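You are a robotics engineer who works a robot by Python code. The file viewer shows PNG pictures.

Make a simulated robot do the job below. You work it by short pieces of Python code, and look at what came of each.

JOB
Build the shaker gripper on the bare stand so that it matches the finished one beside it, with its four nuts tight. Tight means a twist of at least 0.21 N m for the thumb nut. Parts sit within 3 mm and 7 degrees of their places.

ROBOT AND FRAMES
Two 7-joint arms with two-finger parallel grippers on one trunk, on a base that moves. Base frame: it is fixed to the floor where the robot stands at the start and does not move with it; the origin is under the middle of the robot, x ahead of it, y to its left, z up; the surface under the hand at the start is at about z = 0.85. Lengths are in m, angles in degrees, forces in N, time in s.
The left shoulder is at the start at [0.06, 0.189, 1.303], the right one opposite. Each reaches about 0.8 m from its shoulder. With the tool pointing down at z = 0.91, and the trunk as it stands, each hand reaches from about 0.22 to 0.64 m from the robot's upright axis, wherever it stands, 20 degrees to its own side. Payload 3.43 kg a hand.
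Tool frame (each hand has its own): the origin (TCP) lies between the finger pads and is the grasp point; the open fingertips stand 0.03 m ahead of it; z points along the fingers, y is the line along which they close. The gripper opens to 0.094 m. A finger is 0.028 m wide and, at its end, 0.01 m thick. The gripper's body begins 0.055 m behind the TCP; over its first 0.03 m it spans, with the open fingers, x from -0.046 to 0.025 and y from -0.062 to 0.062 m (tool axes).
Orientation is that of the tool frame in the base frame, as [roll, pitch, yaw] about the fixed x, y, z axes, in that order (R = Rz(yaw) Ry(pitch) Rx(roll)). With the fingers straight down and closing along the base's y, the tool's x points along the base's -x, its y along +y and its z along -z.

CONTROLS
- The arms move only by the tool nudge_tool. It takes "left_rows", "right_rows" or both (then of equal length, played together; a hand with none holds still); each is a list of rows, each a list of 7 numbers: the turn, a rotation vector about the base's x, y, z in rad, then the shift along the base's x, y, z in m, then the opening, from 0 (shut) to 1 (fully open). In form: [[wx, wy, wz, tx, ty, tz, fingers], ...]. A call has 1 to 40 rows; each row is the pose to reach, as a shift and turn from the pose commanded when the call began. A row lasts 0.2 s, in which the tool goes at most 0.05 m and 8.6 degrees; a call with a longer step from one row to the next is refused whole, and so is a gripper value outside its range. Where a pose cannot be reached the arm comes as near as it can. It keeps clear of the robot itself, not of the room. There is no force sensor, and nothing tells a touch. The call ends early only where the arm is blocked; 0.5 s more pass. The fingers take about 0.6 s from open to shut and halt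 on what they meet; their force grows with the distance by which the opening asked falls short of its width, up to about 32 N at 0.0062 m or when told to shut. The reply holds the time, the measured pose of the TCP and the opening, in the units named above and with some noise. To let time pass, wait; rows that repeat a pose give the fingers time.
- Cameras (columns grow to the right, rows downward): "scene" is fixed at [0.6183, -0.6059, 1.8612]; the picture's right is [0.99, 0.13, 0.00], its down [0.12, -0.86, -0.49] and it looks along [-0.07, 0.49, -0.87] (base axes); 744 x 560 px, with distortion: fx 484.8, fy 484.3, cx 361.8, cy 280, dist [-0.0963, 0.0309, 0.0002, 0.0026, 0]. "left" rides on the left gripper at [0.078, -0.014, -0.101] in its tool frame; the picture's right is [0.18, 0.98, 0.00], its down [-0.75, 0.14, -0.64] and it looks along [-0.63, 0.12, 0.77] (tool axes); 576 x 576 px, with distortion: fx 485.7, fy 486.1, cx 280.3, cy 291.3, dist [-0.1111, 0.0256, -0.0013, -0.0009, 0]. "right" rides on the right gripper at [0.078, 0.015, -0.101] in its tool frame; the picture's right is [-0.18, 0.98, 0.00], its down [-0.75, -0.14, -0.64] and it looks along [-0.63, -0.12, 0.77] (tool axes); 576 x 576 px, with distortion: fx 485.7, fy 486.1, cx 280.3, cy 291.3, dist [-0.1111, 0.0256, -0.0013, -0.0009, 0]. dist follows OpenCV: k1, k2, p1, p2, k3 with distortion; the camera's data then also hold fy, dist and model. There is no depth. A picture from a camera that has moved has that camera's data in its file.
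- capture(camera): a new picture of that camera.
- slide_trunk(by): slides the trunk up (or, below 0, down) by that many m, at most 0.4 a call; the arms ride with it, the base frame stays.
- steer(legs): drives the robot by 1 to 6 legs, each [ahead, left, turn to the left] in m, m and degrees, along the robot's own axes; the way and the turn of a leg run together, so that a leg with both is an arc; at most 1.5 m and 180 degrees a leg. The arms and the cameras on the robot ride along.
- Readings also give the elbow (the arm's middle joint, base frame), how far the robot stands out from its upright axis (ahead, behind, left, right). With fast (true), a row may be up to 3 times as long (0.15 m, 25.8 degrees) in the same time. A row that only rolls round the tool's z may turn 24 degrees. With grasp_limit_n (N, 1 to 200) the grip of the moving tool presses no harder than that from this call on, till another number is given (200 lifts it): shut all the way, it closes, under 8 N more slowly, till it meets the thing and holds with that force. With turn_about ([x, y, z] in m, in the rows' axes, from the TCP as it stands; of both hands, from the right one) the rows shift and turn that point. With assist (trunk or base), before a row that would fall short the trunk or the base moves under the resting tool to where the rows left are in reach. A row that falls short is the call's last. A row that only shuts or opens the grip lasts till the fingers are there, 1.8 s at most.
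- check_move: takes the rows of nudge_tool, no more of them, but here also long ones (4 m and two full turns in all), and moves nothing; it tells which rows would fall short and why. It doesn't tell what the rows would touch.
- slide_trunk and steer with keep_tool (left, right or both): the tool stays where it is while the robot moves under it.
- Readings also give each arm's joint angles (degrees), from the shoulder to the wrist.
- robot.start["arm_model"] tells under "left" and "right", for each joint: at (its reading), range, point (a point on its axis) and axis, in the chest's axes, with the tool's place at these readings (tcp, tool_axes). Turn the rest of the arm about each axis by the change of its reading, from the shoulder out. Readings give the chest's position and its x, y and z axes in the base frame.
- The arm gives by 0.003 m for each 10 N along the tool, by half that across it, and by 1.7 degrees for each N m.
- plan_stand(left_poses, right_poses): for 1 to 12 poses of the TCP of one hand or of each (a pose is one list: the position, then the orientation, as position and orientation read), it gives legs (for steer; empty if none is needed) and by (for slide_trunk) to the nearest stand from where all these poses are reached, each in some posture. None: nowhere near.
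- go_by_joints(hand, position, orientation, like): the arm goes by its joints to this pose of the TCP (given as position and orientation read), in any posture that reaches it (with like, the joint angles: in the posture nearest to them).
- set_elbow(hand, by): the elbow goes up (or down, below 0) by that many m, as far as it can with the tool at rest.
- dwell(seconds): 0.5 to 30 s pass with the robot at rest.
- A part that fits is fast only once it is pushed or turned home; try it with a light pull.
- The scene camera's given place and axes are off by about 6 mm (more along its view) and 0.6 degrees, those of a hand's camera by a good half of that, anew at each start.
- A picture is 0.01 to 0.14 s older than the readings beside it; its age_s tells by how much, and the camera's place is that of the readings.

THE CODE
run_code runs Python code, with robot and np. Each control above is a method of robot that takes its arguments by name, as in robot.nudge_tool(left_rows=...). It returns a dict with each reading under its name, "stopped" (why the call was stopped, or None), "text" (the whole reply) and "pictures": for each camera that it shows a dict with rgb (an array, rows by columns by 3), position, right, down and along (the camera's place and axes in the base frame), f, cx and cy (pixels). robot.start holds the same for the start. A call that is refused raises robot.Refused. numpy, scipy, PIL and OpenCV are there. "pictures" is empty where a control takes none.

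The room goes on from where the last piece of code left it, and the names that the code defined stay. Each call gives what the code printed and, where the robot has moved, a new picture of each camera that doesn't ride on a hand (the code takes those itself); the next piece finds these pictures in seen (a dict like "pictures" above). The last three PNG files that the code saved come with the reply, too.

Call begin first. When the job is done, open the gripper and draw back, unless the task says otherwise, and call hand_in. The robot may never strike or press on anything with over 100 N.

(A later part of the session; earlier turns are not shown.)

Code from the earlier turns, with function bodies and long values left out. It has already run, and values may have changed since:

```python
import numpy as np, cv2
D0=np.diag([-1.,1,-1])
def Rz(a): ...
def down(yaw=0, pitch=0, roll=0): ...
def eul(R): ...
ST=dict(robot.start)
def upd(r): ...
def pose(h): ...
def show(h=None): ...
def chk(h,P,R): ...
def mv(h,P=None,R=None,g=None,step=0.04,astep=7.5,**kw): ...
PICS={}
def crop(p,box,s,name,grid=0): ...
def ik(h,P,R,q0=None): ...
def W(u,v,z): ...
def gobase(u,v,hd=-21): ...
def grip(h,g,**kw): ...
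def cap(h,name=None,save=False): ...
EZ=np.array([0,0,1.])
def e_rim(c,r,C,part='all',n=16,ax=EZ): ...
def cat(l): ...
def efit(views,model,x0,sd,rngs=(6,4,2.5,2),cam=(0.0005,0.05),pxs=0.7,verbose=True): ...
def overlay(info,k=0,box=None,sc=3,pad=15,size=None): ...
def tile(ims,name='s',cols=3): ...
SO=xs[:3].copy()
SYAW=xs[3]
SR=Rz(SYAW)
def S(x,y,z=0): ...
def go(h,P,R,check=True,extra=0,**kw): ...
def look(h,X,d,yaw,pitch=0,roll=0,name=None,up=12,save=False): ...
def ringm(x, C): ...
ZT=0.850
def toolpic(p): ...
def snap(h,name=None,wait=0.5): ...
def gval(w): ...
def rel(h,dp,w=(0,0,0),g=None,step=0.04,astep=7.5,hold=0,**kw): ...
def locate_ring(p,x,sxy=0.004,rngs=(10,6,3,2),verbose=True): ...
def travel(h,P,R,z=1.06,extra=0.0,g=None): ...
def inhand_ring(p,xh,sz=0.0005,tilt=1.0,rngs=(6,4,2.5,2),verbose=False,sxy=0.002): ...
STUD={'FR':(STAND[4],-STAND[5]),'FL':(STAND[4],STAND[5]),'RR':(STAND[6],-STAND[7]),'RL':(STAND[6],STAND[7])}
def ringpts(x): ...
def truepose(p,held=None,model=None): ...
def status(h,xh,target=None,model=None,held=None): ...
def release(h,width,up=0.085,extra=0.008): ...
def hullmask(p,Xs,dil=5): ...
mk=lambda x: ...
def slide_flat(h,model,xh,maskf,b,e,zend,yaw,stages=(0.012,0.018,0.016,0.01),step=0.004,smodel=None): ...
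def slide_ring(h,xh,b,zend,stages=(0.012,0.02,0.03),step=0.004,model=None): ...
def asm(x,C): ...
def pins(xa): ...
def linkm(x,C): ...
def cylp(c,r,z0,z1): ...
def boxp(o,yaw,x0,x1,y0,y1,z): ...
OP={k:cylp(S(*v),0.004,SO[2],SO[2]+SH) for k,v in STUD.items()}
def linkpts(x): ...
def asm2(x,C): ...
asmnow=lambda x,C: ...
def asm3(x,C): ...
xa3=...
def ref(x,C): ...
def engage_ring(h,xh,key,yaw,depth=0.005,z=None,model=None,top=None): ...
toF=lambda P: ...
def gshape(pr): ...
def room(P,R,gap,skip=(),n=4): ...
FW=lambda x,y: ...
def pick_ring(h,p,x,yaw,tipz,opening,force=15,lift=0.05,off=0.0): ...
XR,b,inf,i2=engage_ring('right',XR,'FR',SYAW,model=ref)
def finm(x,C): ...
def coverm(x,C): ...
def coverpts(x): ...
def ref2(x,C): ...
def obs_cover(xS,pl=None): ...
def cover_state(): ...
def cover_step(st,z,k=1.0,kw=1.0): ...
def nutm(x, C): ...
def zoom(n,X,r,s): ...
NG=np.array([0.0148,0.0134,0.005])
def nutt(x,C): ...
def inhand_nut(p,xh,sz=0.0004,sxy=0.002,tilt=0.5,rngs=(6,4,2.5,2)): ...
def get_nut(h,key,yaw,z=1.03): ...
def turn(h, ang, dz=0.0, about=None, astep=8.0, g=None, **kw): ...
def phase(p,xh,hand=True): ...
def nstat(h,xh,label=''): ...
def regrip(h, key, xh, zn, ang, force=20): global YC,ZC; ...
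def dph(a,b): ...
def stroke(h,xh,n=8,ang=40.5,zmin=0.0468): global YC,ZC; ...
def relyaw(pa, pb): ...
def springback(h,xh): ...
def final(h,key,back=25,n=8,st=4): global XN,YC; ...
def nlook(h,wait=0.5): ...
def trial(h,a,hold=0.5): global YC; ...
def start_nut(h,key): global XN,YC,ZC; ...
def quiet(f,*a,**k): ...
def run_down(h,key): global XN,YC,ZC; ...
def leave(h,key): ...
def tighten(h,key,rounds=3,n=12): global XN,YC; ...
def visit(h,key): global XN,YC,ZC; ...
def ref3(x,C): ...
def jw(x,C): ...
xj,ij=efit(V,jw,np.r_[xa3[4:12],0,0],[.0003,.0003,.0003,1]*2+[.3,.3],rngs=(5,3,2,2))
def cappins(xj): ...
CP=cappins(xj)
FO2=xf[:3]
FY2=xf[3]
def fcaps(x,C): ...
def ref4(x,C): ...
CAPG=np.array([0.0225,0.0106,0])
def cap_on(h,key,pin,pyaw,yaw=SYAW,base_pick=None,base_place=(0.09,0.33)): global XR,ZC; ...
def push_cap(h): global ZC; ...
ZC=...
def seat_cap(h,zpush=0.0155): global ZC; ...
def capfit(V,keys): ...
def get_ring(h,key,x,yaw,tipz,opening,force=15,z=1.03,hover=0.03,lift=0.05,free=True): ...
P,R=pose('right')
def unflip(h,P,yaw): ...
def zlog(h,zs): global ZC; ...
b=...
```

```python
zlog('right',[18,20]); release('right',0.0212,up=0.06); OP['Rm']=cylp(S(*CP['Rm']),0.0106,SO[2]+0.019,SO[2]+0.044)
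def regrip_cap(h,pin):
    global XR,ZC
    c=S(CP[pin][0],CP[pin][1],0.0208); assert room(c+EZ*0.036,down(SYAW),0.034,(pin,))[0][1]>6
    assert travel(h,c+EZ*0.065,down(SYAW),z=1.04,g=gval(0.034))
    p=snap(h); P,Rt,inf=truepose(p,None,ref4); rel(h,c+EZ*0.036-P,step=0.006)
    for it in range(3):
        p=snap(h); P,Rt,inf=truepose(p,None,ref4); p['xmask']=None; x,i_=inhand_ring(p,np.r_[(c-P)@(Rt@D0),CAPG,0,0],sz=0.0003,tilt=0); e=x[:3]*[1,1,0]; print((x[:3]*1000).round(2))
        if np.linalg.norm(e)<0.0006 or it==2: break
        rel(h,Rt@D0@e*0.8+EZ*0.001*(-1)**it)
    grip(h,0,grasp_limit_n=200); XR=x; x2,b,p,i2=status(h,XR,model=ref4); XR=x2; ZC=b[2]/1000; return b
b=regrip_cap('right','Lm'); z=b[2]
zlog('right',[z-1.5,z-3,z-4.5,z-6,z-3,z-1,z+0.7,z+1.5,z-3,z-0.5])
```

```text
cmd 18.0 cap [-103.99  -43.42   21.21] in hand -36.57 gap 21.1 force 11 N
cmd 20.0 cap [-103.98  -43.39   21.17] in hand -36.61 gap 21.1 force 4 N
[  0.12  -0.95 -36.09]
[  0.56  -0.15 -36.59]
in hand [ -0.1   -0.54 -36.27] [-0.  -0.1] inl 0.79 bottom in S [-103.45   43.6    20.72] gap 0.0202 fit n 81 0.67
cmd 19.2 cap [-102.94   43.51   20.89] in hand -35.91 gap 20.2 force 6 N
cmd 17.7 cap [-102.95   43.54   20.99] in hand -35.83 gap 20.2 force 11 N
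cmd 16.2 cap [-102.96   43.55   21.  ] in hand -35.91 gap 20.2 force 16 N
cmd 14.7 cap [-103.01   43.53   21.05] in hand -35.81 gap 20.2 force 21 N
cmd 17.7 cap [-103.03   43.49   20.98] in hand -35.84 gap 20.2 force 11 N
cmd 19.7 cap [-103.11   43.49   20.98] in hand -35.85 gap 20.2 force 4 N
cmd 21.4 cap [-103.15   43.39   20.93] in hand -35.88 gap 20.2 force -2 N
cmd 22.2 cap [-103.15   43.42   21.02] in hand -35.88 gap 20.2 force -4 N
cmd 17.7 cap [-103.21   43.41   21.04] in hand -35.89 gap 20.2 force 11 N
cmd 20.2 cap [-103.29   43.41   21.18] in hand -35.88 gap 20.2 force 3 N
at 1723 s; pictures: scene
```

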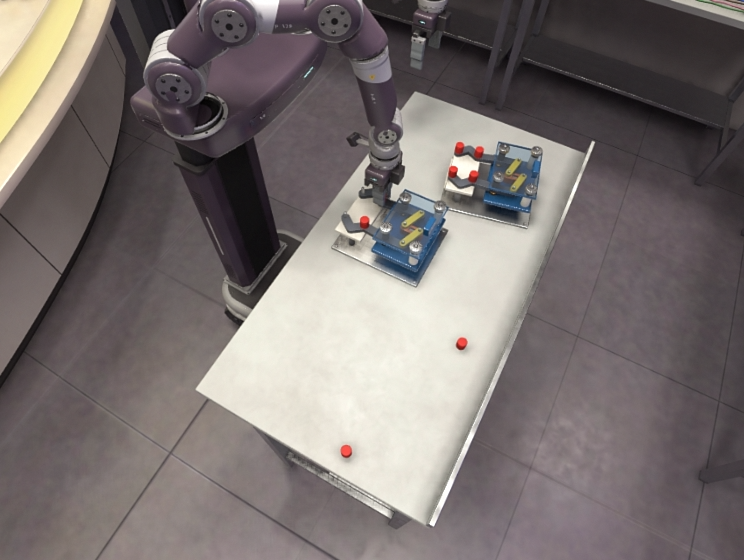

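```python
release('right',0.0212,up=0.07)
assert go('right',W(0.52,0.08,1.07),down(-21))
b,inf,i2=cap_on('right','red3','Lt',-21,base_pick=(0.24,0.31),base_place=(0.07,0.33))
if b[2]<CP['Lt'][2]*1000-2:
    b=zlog('right',[29,25,22,19.5,17.5,15.5]); z=b[2]
    if z<22.5: zlog('right',[z-2,z,z+1.2,z-4,z-0.7]); release('right',0.0212,up=0.07); OP['Lt']=cylp(S(*CP['Lt']),0.0106,SO[2]+0.019,SO[2]+0.044)
```

```text
base (array([0.2396, 0.3124]), -21.4) None
room [('lip', 36.5), ('cover', 79.1), ('NRR', 90.2), ('RR', 94.5)]
seen [ 0.7774 -0.1681  0.8502  0.0225  0.0106  0.    ] free [ 0.7776 -0.1682  0.8502  0.022   0.0108  0.    ] 51 0.84
at grasp [ 0.776  -0.1669  0.8853] [  1.04  -0.77 -34.98] 0.93
again [ -0.06  -0.35 -35.63]
shut 0.0206 [ -0.24  -0.33 -35.57] [0.1 0.1] 1.00
lifted 0.0207 [ -0.24  -0.31 -35.56] [0.1 0.2] 1.00
base (array([0.0754, 0.3275]), -21.5) None
[('shelf', 17.1), ('Lm', 27.2), ('Rt', 52.0), ('Rm', 55.9)]
over stud [ -0.35  -0.25 -35.54] [ 0.2 -0. ] 20 1.00
 err [1.52 0.34 0.18] rot [-0.06  0.04  0.07] cam d [-0.8 -0.7  0.7] n 68 inl 0.82
 err [ 0.47 -1.14 -1.61] rot [ 0.27 -0.12 -0.22] cam d [-0.7 -0.2  0.1] n 72 inl 0.88
 err [ 0.25  0.25 -1.39] rot [ 0.29 -0.11 -0.24] cam d [-0.9 -0.2  0.4] n 68 inl 0.90
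in hand [ -0.58  -0.09 -35.28] [ 0.4 -0. ] inl 1.00 bottom in S [-156.2    43.56   37.27] gap 0.0207 fit n 64 0.84
want [-155.82   44.5    32.76]
right [0.5066, 0.1692, 0.9806] [-179.6, 0.0, 159.8] gap 0.0207 q [-36.4, 40.2, 35.9, 94.7, -1.3, 9.4, 36.4]
t 1750.4 base [0.1878, 0.2787, -21.5] chest [0.1895, 0.2798, 1.3225] stopped None
at 1750 s; pictures: scene
```

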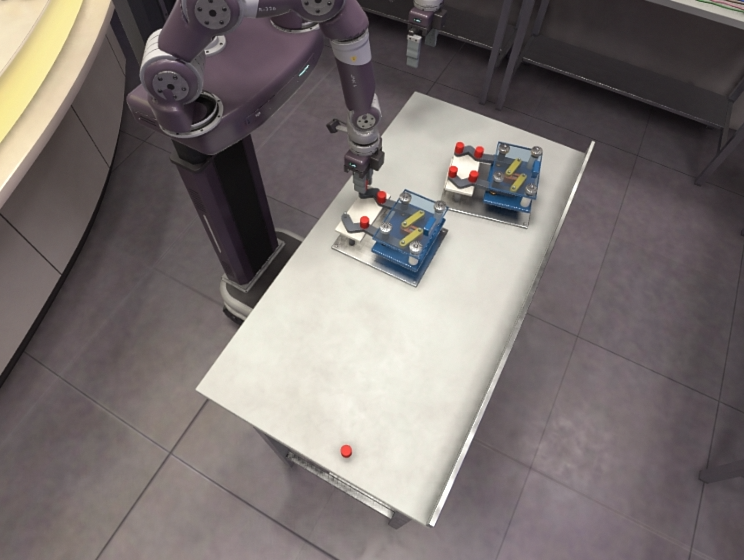

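```python
rel('right',[0,0,0.025],step=0.004); p1=snap('right'); p1['xmask']=hullmask(toolpic(p1),[ringpts(XR)])
rel('right',SR@[0.0,-0.012,0.03],(0,0,np.radians(60))); p2=snap('right'); p2['xmask']=hullmask(toolpic(p2),[ringpts(XR)])
rel('right',SR@[0.0,0.012,-0.03],(0,0,np.radians(-60))); p3=snap('right'); p3['xmask']=hullmask(toolpic(p3),[ringpts(XR)])
xj_old=xj.copy()
xj,ij=efit([p1,p2,p3],jw,xj,[.0003,.0003,.0002,1]*2+[.1,.1],rngs=(5,3,2,2)); print(xj[:8].reshape(2,4)*[1000,1000,1000,1],xj[8:])
CP=cappins(xj); print({k:(v*1000).round(1) for k,v in CP.items()})
tile([overlay(ij,k,box=(0,0,576,420),sc=1.5) for k in (0,1)])
```

```text
fit n 427 inl 0.77 med 0.33
[[-44.5233  49.6108   8.1724   6.2527]
 [-44.2584 -49.7239   8.5584  -5.9407]] [0.1705 0.2268]
{'Lm': array([-103.3,   43.2,   36.7]), 'Lt': array([-155.3,   42.8,   36.8]), 'Rm': array([-103.1,  -43.6,   37.1]), 'Rt': array([-155. ,  -43.5,   37.3])}
at 1758 s; pictures: scene, s.png
```

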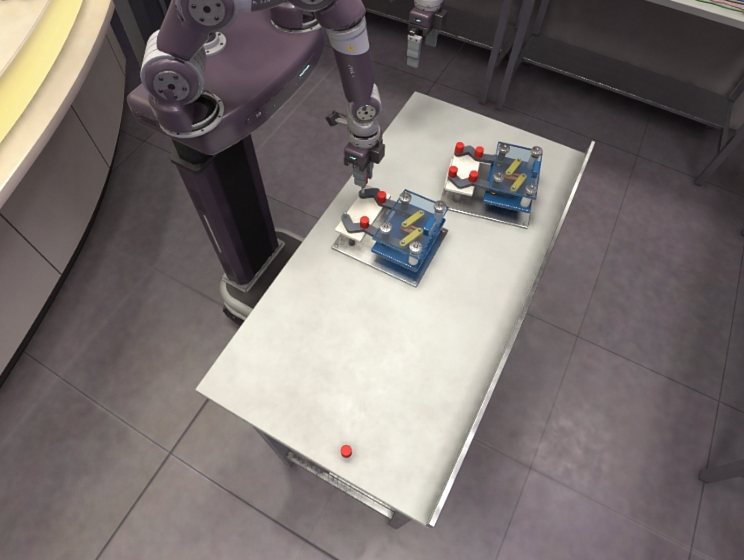

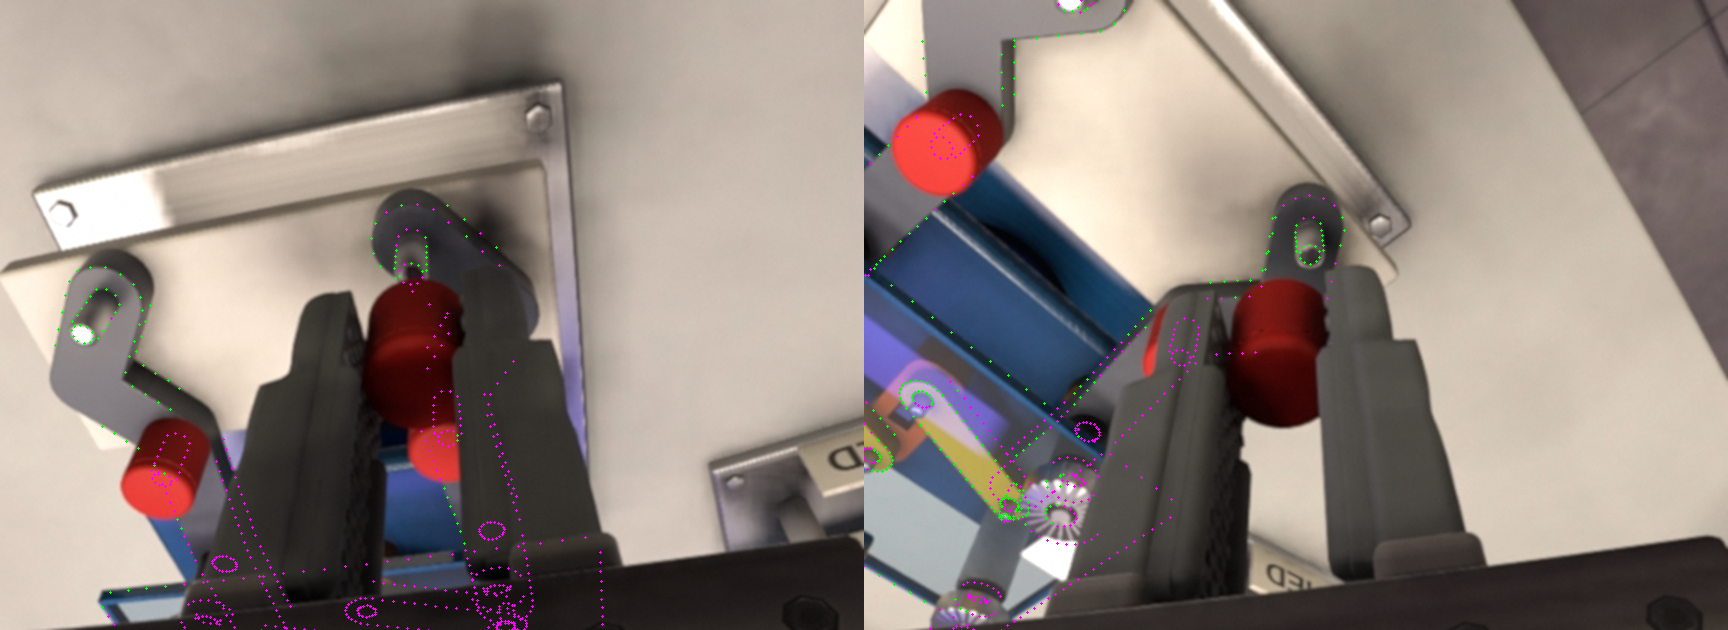

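```python
def finish_cap(h,pin,b):
    if b[2]<CP[pin][2]*1000-2:
        b=zlog(h,[29,25,22,19.5,17.5,15.5]); z=b[2]
        if z<22.5:
            b=zlog(h,[z-2,z,z+1.2]); held=b[2]-z<0.5; zlog(h,[z-2,z-5,z-2.5,z-0.7]); print('held',held)
            release(h,0.0212,up=0.07); OP[pin]=cylp(S(*CP[pin]),0.0106,SO[2]+0.019,SO[2]+0.044); return True
    return False
XR,b,inf,i2=engage_ring('right',XR,None,SYAW,depth=0.004,model=ref4,top=S(*CP['Lt']),z=1.03); ZC=CP['Lt'][2]-0.004
print(finish_cap('right','Lt',b))
```

```text
over stud [ -0.21  -0.29 -35.55] [ 0.1 -0.2] 18 0.94
 err [ 0.13  0.8  -0.37] rot [-0.13 -0.38 -0.21] cam d [-0.  -0.1  0.2] n 71 inl 0.80
 err [-0.6  -0.28 -0.49] rot [0.34 0.14 0.29] cam d [ 0.  -0.4  0.7] n 75 inl 0.81
 err [ 0.12 -0.45 -0.22] rot [0.35 0.18 0.25] cam d [-0.  -0.1  0.3] n 69 inl 0.86
in hand [ -0.68  -0.11 -35.12] [0.1 0. ] inl 1.00 bottom in S [-155.91   43.55   33.21] gap 0.0207 fit n 68 0.85
want [-155.28   42.77   32.82]
cmd 29.0 cap [-156.07   43.5    28.74] in hand -35.11 gap 20.7 force -1 N
cmd 25.0 cap [-155.67   43.14   24.98] in hand -35.17 gap 20.7 force -0 N
cmd 22.0 cap [-155.71   42.82   21.34] in hand -35.35 gap 20.7 force -2 N
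cmd 19.5 cap [-155.87   42.88   21.41] in hand -35.34 gap 20.7 force 6 N
cmd 17.5 cap [-155.83   42.87   21.32] in hand -35.34 gap 20.7 force 13 N
cmd 15.5 cap [-155.77   42.85   21.32] in hand -35.32 gap 20.7 force 19 N
cmd 19.3 cap [-155.78   42.89   21.33] in hand -35.34 gap 20.7 force 7 N
cmd 21.3 cap [-155.77   42.84   21.33] in hand -35.35 gap 20.7 force 0 N
cmd 22.5 cap [-155.75   42.73   21.36] in hand -35.36 gap 20.7 force -4 N
cmd 19.3 cap [-155.74   42.72   21.35] in hand -35.32 gap 20.7 force 7 N
cmd 16.3 cap [-155.77   42.89   21.39] in hand -35.33 gap 20.7 force 17 N
cmd 18.8 cap [-155.63   42.96   21.47] in hand -35.31 gap 20.7 force 9 N
cmd 20.6 cap [-155.58   42.97   21.32] in hand -35.35 gap 20.7 force 2 N
held True
True
at 1784 s; pictures: scene
```

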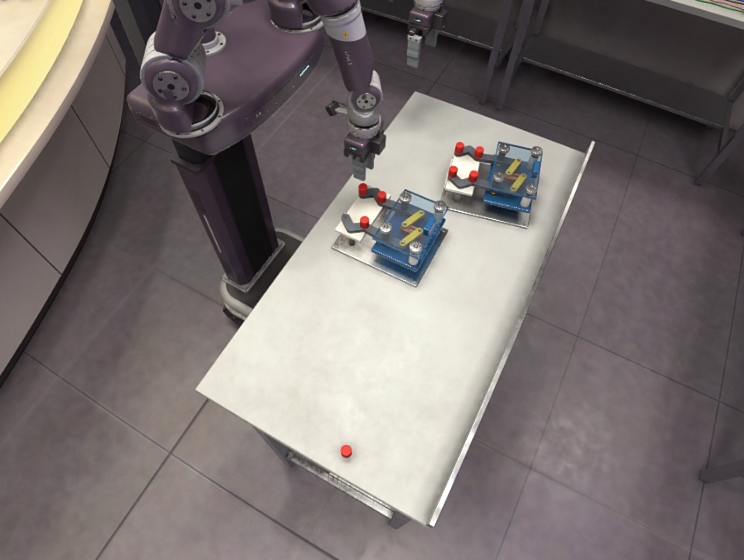

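```python
grip('right',1.0); V=[]
for n,yaw,d in[('r1',SYAW,0.24),('r2',60,0.24)]:
    if look('right',S(-0.125,-0.02,0.025),d,yaw,0,name=n,up=14) is not None: V.append(n)
xj,ij=efit(V,jw,xj,[.0003,.0003,.0002,1]*2+[.1,.1],rngs=(5,3,2,2)); CP=cappins(xj); print({k:(v*1000).round(1) for k,v in CP.items()}); show('right')
assert go('right',W(0.50,0.02,1.07),down(-30))
b,inf,i2=cap_on('right','red4','Rt',-45,base_pick=(0.22,0.26),base_place=(0.07,0.33))
print(finish_cap('right','Rt',b))
```

```text
fit n 773 inl 0.73 med 0.40
{'Lm': array([-103.2,   43.5,   36.8]), 'Lt': array([-155.2,   43.4,   37. ]), 'Rm': array([-103.1,  -43.5,   37.3]), 'Rt': array([-155.1,  -43.3,   37.6])}
right [0.4958, 0.0829, 1.0512] [179.6, 0.2, -120.2] gap 0.0938 q [-21.4, 25.4, 36.2, 105.2, 1.5, 13.4, -61.4]
t 1788.9 base [0.1878, 0.2787, -21.5] chest [0.1913, 0.2797, 1.3219] stopped None
base (array([0.2192, 0.2637]), -21.3) None
room [('lip', 134.2), ('cover', 337.7), ('NRR', 342.5), ('RR', 346.0)]
seen [ 0.5618 -0.4333  0.8502  0.0225  0.0106  0.    ] free [ 0.5619 -0.4334  0.8502  0.0224  0.0107  0.    ] 51 0.88
at grasp [ 0.5602 -0.434   0.8854] [  0.38   1.28 -34.81] 0.89
again [ -0.16  -0.68 -35.49]
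shut 0.0206 [  0.3   -0.15 -35.47] [0.1 0. ] 1.00
lifted 0.0206 [  0.34  -0.12 -35.45] [ 0.4 -0.3] 1.00
base (array([0.065 , 0.3255]), -21.1) None
[('shelf', 16.9), ('Rm', 27.6), ('Lt', 43.0), ('Lm', 54.6)]
over stud [  0.36  -0.19 -35.44] [ 0.5 -0.5] 17 1.00
 err [0.37 1.28 0.75] rot [ 0.25  0.14 -0.12] cam d [ 0.1 -0.1 -0.1] n 68 inl 0.90
 err [-0.54  0.51 -0.08] rot [-0.22 -0.02 -0.13] cam d [ 0.1 -0.5 -0.2] n 66 inl 0.94
 err [-1.14  0.12 -0.66] rot [-0.22 -0.05 -0.15] cam d [ 0.6 -0.6  0.5] n 66 inl 0.95
in hand [ -0.09   0.02 -35.11] [ 0.7 -0. ] inl 0.94 bottom in S [-155.52  -43.35   34.48] gap 0.0206 fit n 58 0.84
want [-155.09  -43.29   33.58]
right [0.4767, 0.0877, 0.9786] [-179.7, 0.0, 160.0] gap 0.0206 q [-22.2, 35.3, 42.3, 98.9, -3.3, 3.5, 24.4]
t 1817.0 base [0.1774, 0.2805, -21.1] chest [0.1836, 0.2818, 1.3208] stopped None
cmd 29.0 cap [-155.67  -43.12   30.13] in hand -35.05 gap 20.6 force 4 N
cmd 25.0 cap [-155.72  -42.93   25.98] in hand -35.08 gap 20.6 force 3 N
cmd 22.0 cap [-156.05  -43.66   24.24] in hand -35.13 gap 20.6 force 7 N
cmd 19.5 cap [-155.88  -43.24   21.74] in hand -35.27 gap 20.6 force 7 N
cmd 17.5 cap [-155.92  -43.23   21.71] in hand -35.27 gap 20.6 force 14 N
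cmd 15.5 cap [-155.94  -43.29   21.74] in hand -35.25 gap 20.6 force 21 N
cmd 19.7 cap [-155.97  -43.26   21.76] in hand -35.26 gap 20.6 force 7 N
cmd 21.7 cap [-155.92  -43.24   21.84] in hand -35.23 gap 20.6 force 0 N
cmd 22.9 cap [-155.87  -42.69   24.61] in hand -35.16 gap 20.6 force 6 N
cmd 19.7 cap [-155.56  -43.55   21.77] in hand -35.28 gap 20.6 force 7 N
cmd 16.7 cap [-155.17  -43.46   21.43] in hand -35.28 gap 20.6 force 16 N
cmd 19.2 cap [-155.27  -43.33   21.52] in hand -35.29 gap 20.6 force 8 N
cmd 21.0 cap [-155.41  -43.12   21.71] in hand -35.22 gap 20.6 force 2 N
held False
True
at 1835 s; pictures: scene
```

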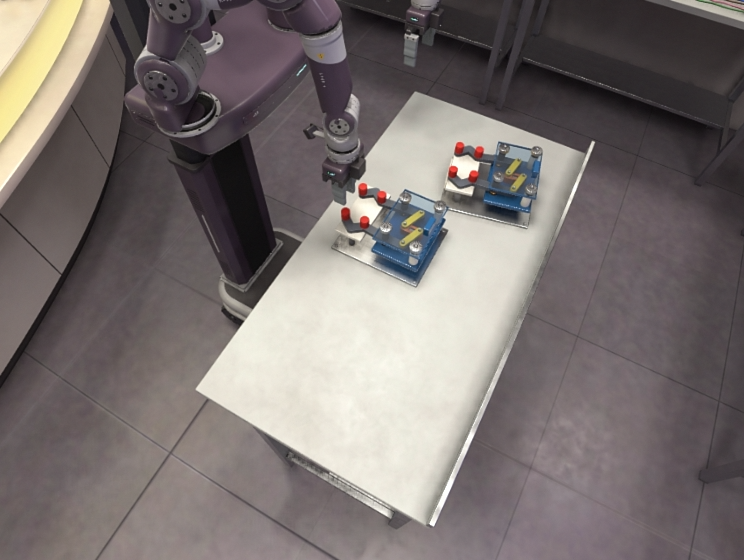

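```python
b=regrip_cap('right','Rt'); z=b[2]
b=zlog('right',[z-2,z-4,z-6,z-3,z-1,z+0.6,z+1.4,z-2,z-4.5,z-2,z-0.5])
release('right',0.0212,up=0.07)
```

```text
[  0.38   0.39 -36.39]
in hand [  0.1   -0.05 -36.22] [0.1 0.2] inl 0.95 bottom in S [-155.55  -42.86   20.93] gap 0.0206 fit n 39 0.79
cmd 18.9 cap [-155.6   -43.07   21.21] in hand -36.13 gap 20.6 force 8 N
cmd 16.9 cap [-155.61  -42.94   21.02] in hand -36.10 gap 20.6 force 14 N
cmd 14.9 cap [-155.75  -43.04   21.23] in hand -36.07 gap 20.6 force 21 N
cmd 17.9 cap [-155.73  -43.11   21.28] in hand -36.09 gap 20.6 force 11 N
cmd 19.9 cap [-155.59  -43.29   21.39] in hand -36.09 gap 20.6 force 5 N
cmd 21.5 cap [-155.5   -43.38   21.36] in hand -36.10 gap 20.6 force -1 N
cmd 22.3 cap [-155.33  -43.5    21.3 ] in hand -36.09 gap 20.6 force -3 N
cmd 18.9 cap [-155.32  -43.57   21.18] in hand -36.08 gap 20.6 force 7 N
cmd 16.4 cap [-155.31  -43.58   21.17] in hand -36.06 gap 20.6 force 16 N
cmd 18.9 cap [-155.4   -43.63   21.25] in hand -36.06 gap 20.6 force 8 N
cmd 20.4 cap [-155.41  -43.72   21.18] in hand -36.07 gap 20.6 force 2 N
at 1855 s; pictures: scene
```

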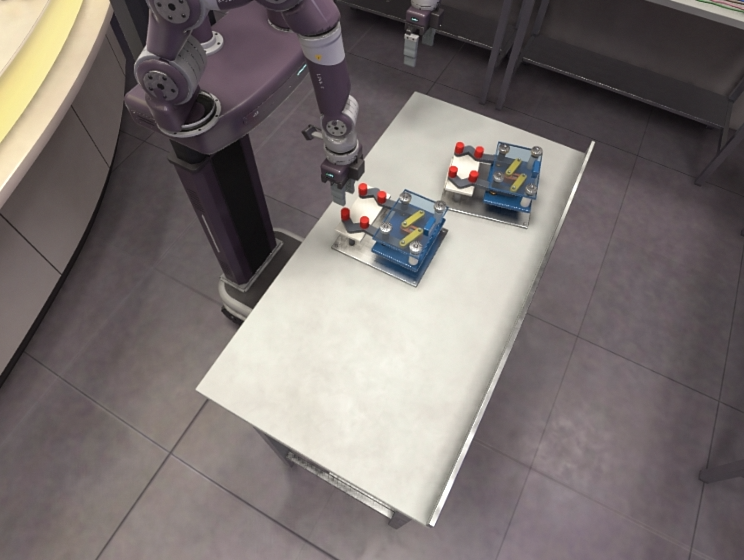

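```python
OP['Rt']=cylp(S(*CP['Rt']),0.0106,SO[2]+0.019,SO[2]+0.044)
rel('right',[0,0,0.03]); gobase(0.15,0.33)
for k_ in('FL','FR'):
    visit('right',k_); ok,p=tighten('right',k_,rounds=2); print(k_,ok); leave('right',k_)
```

```text
base (array([0.1519, 0.332 ]), -21.2) None
FL round 0 adv [ 0.4  0.2 -0.1  0.1] sum 0.6 
   gap [26.1 26.3 26.5 26.8 26.7] 
   lag [0.8 0.5 0.5 0.9] spring-back 0.61 off [ -0.8   0.  -33.2]
FL True
FR round 0 adv [-0.3  0.5  0.4  0.8] sum 1.4 
   gap [26.8 26.4 26.3 26.2 26.7] 
   lag [0.2 0.2 0.5 0.5] spring-back 0.64 off [ -0.4  -0.1 -33.5]
FR True
at 1887 s; pictures: scene
```

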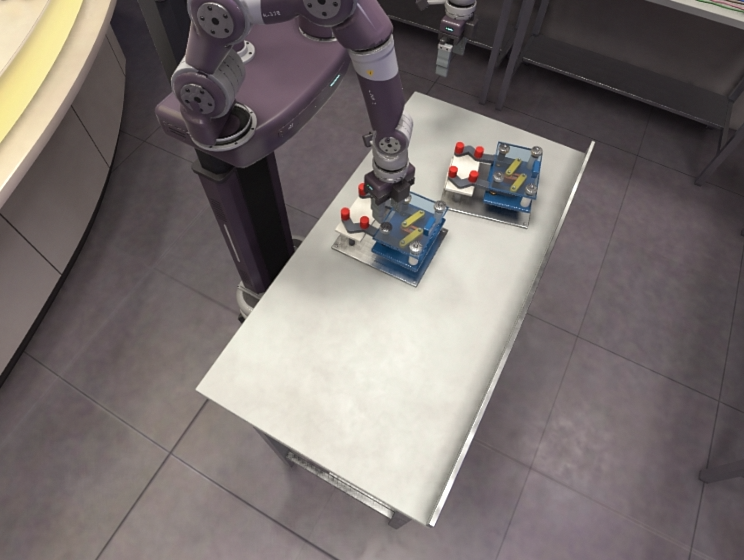

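```python
grip('right',1.0); assert go('right',W(0.50,-0.02,1.12),down(-21)); gobase(0.19,0.37)
grip('left',1.0); VB=[];VF=[]
for nm,o_,y_,L_ in(('B',SO,SYAW,VB),('F',FO2,FY2,VF)):
    for j_,(cx,dy,pit,d) in enumerate([(-0.045,0,0,0.34),(-0.05,-75,0,0.33),(-0.04,-85,30,0.36)] + ([(-0.05,70,0,0.33)])):
        n='%s%d'%(nm,j_)
        if look('left',o_+Rz(y_)@[cx,0,0.035],d,y_+dy,pit,name=n,up=13) is not None: L_.append(n)
    print(L_,ST['left_joint angles'])
def whole(x,C):
    o=np.r_[x[0],x[1],x[2]]; R=Rz(x[3]); PF=lambda v:np.r_[o+R@v[:3],v[3]+x[3],0,0]; y=x[4:]
    E=[finm(x[:24],C),coverm(PF(y[20:24]),C)]
    E+=[ringm(np.r_[o+R@y[24+3*k:27+3*k],CAPG],C) for k in range(4)]
    for k,v in enumerate(STUD.values()): t=o+R@np.r_[v,y[36+k]+NG[0]]; E+=[e_rim(t,NG[2],C,'all',14),e_rim(t,NG[1],C,'far',12)]
    return cat(E)
y0=np.r_[xa3,0,0,0.0435,0,np.ravel([[*CP[k][:2],0.0207] for k in('Lm','Lt','Rm','Rt')]),[0.0475]*4]
sd_=[.0005,.0005,.0003,.2]+[.001,.001,.0015,1]*6+[.0015]*12+[.0015]*4
res=[]
for o_,y_,L_ in((SO,SYAW,VB),(FO2,FY2,VF)):
    x_,i_=efit(L_,whole,np.r_[o_,y_,y0],sd_,rngs=(4,3,2,2)); res.append(x_); print(x_[:4])
for k,nm in enumerate(['crank','jawL','jawR','linkL','linkR','cover']): print(nm,*[(r[4+4*k:8+4*k]*[1000,1000,1000,1]).round(1) for r in res])
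for k,nm in enumerate(['Lm','Lt','Rm','Rt']): print(nm,*[(r[28+3*k:31+3*k]*1000).round(1) for r in res])
print('nuts z',*[(r[40:44]*1000).round(1) for r in res])
tile([PICS[n]['rgb'][:400] for n in('B0','B2','F0','F2') if n in PICS],cols=2)
```

```text
base (array([0.1923, 0.3689]), -21.1) None
['B0', 'B1', 'B2', 'B3'] [-52.2, 47.3, -16.9, 112.0, 0.2, 37.5, 123.2]
['F0', 'F1', 'F2', 'F3'] [-8.2, 43.8, -7.7, 105.3, 0.1, 38.1, 91.3]
fit n 3453 inl 0.83 med 0.25
[  0.6374   0.0757   0.9094 -20.1351]
fit n 3518 inl 0.82 med 0.26
[ 0.8835  0.2828  0.9095 -8.1772]
crank [-0.  -0.   1.3  1.3] [-0.1 -0.   1.   0.7]
jawL [-44.2  49.6   8.9   6.2] [-44.8  49.8   8.9   5.8]
jawR [-44.4 -49.7   9.   -5.7] [-44.9 -49.9   9.   -5.8]
linkL [-9.4 24.6 21.  69.2] [-9.5 24.8 21.1 69.2]
linkR [  9.6 -25.4  21.1  69.4] [  9.5 -25.1  21.   69.2]
cover [ 0.3 -0.5 42.6 -0.2] [ 0.1  0.1 43.1  0. ]
Lm [-103.1   43.3   20.9] [-103.7   43.9   20.8]
Lt [-155.    43.1   21.1] [-155.6   43.9   20.9]
Rm [-103.2  -43.8   20.9] [-103.8  -43.9   20.9]
Rt [-155.   -43.7   21.2] [-155.5  -43.9   21.1]
nuts z [46.9 47.  47.3 47.4] [47.6 47.8 47.8 47.8]
at 1922 s; pictures: scene, s.png
```

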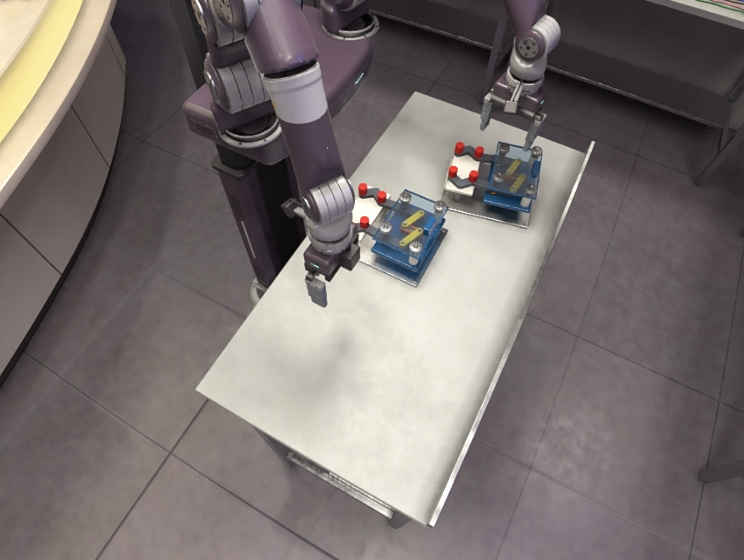

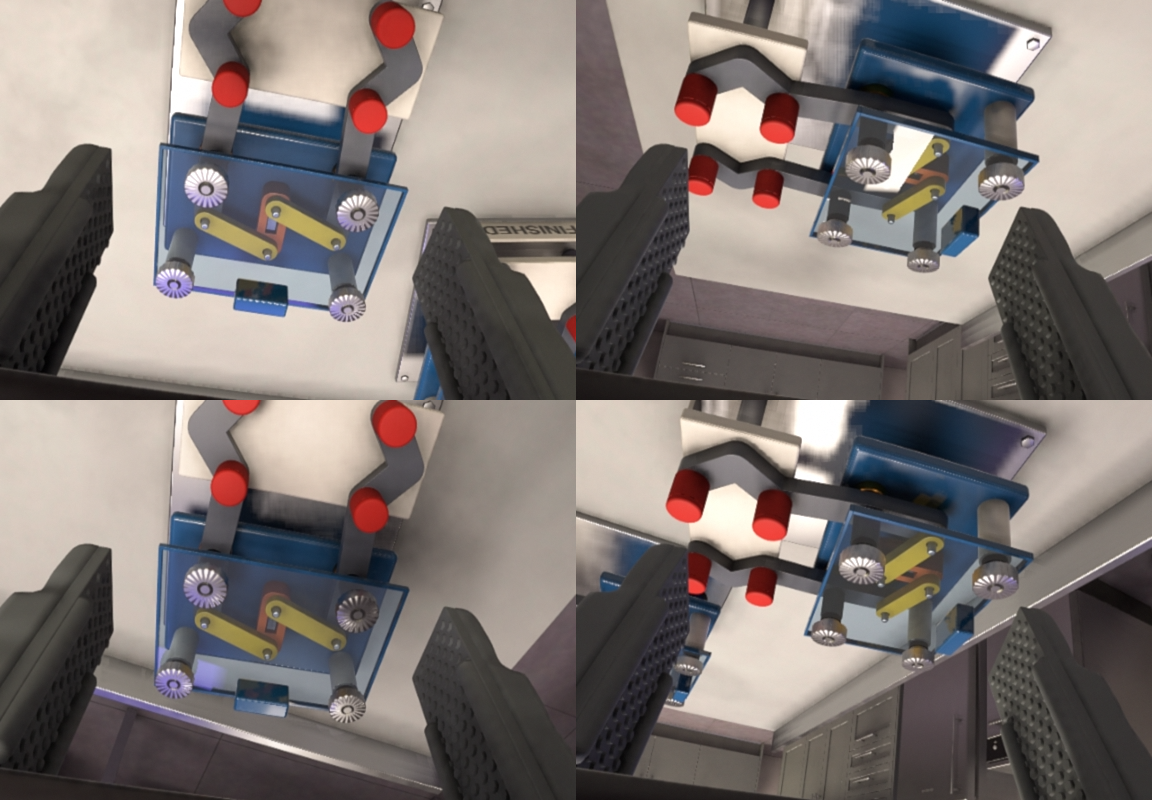

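```python
assert go('left',W(0.56,0.62,1.16),down(-21),g=1.0)
assert go('right',W(0.53,0.08,1.16),down(-21),g=1.0)
gobase(-0.05,0.37); upd(robot.dwell(seconds=2)); show()
p=cap('scene'); crop(p,(300,110,600,320),4,'s')
```

```text
base (array([-0.05  ,  0.3719]), -20.9) None
left [0.5191, 0.4674, 1.1603] [180.0, 0.0, 159.1] gap 0.0939 q [11.5, 24.5, -0.6, 129.8, -0.1, 26.1, -11.3]
right [0.2986, -0.0238, 1.16] [-179.8, 0.2, 158.9] gap 0.0941 q [19.3, 6.3, 27.5, 118.3, -0.4, 27.7, -18.9]
t 1929.8 base [0.0867, 0.365, -20.9] chest [0.0862, 0.3641, 1.3174] stopped None
at 1930 s; pictures: scene, s.png
```

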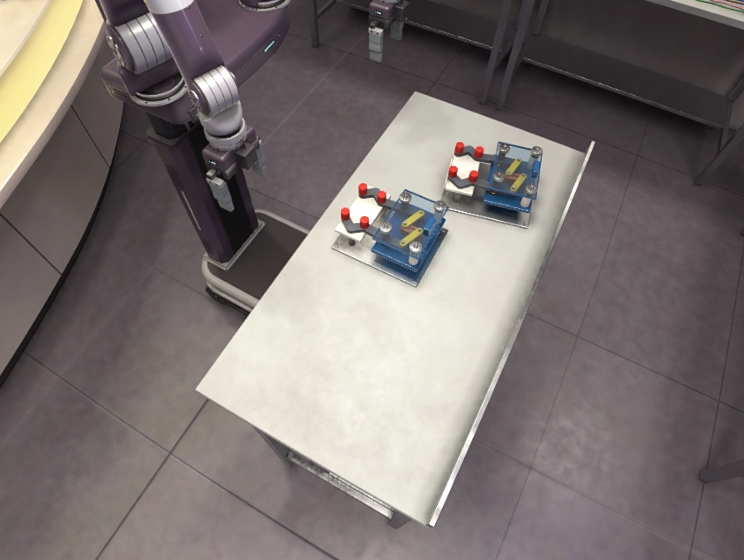

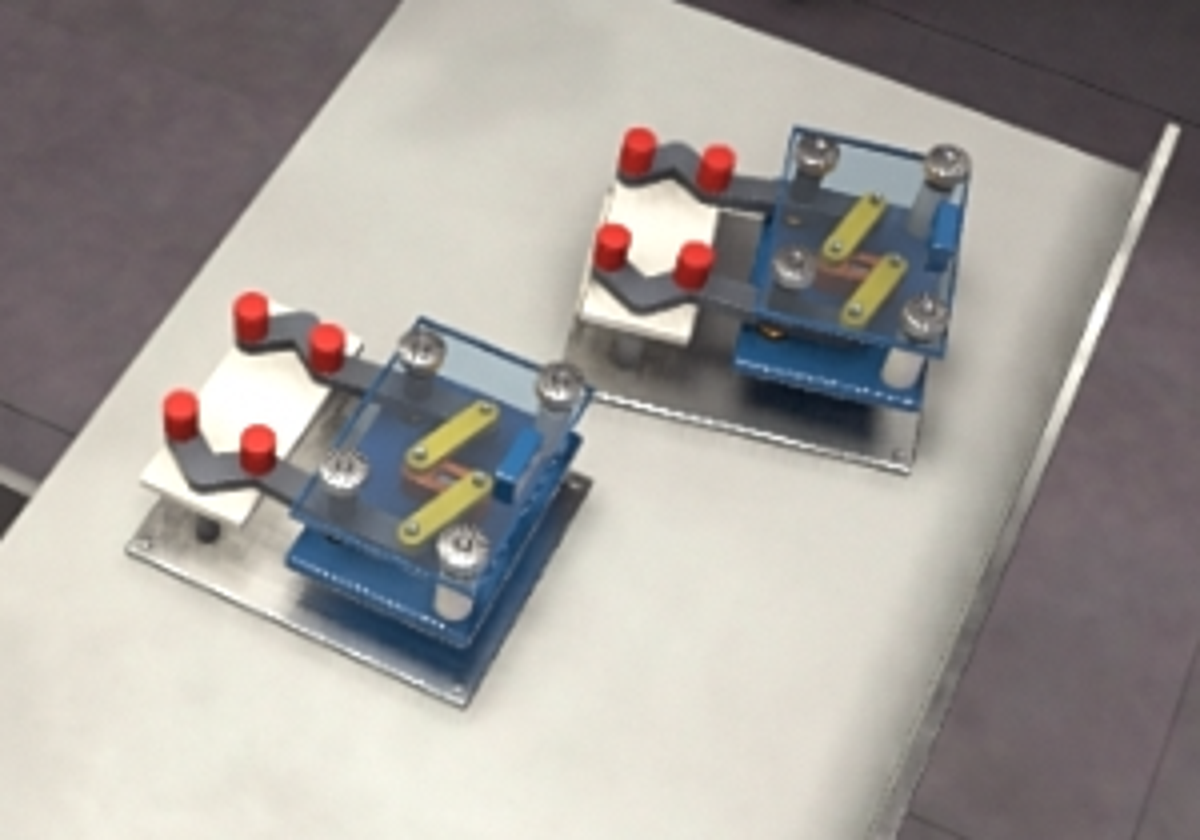

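Request:
hand_in()

```text
Handed in.
```

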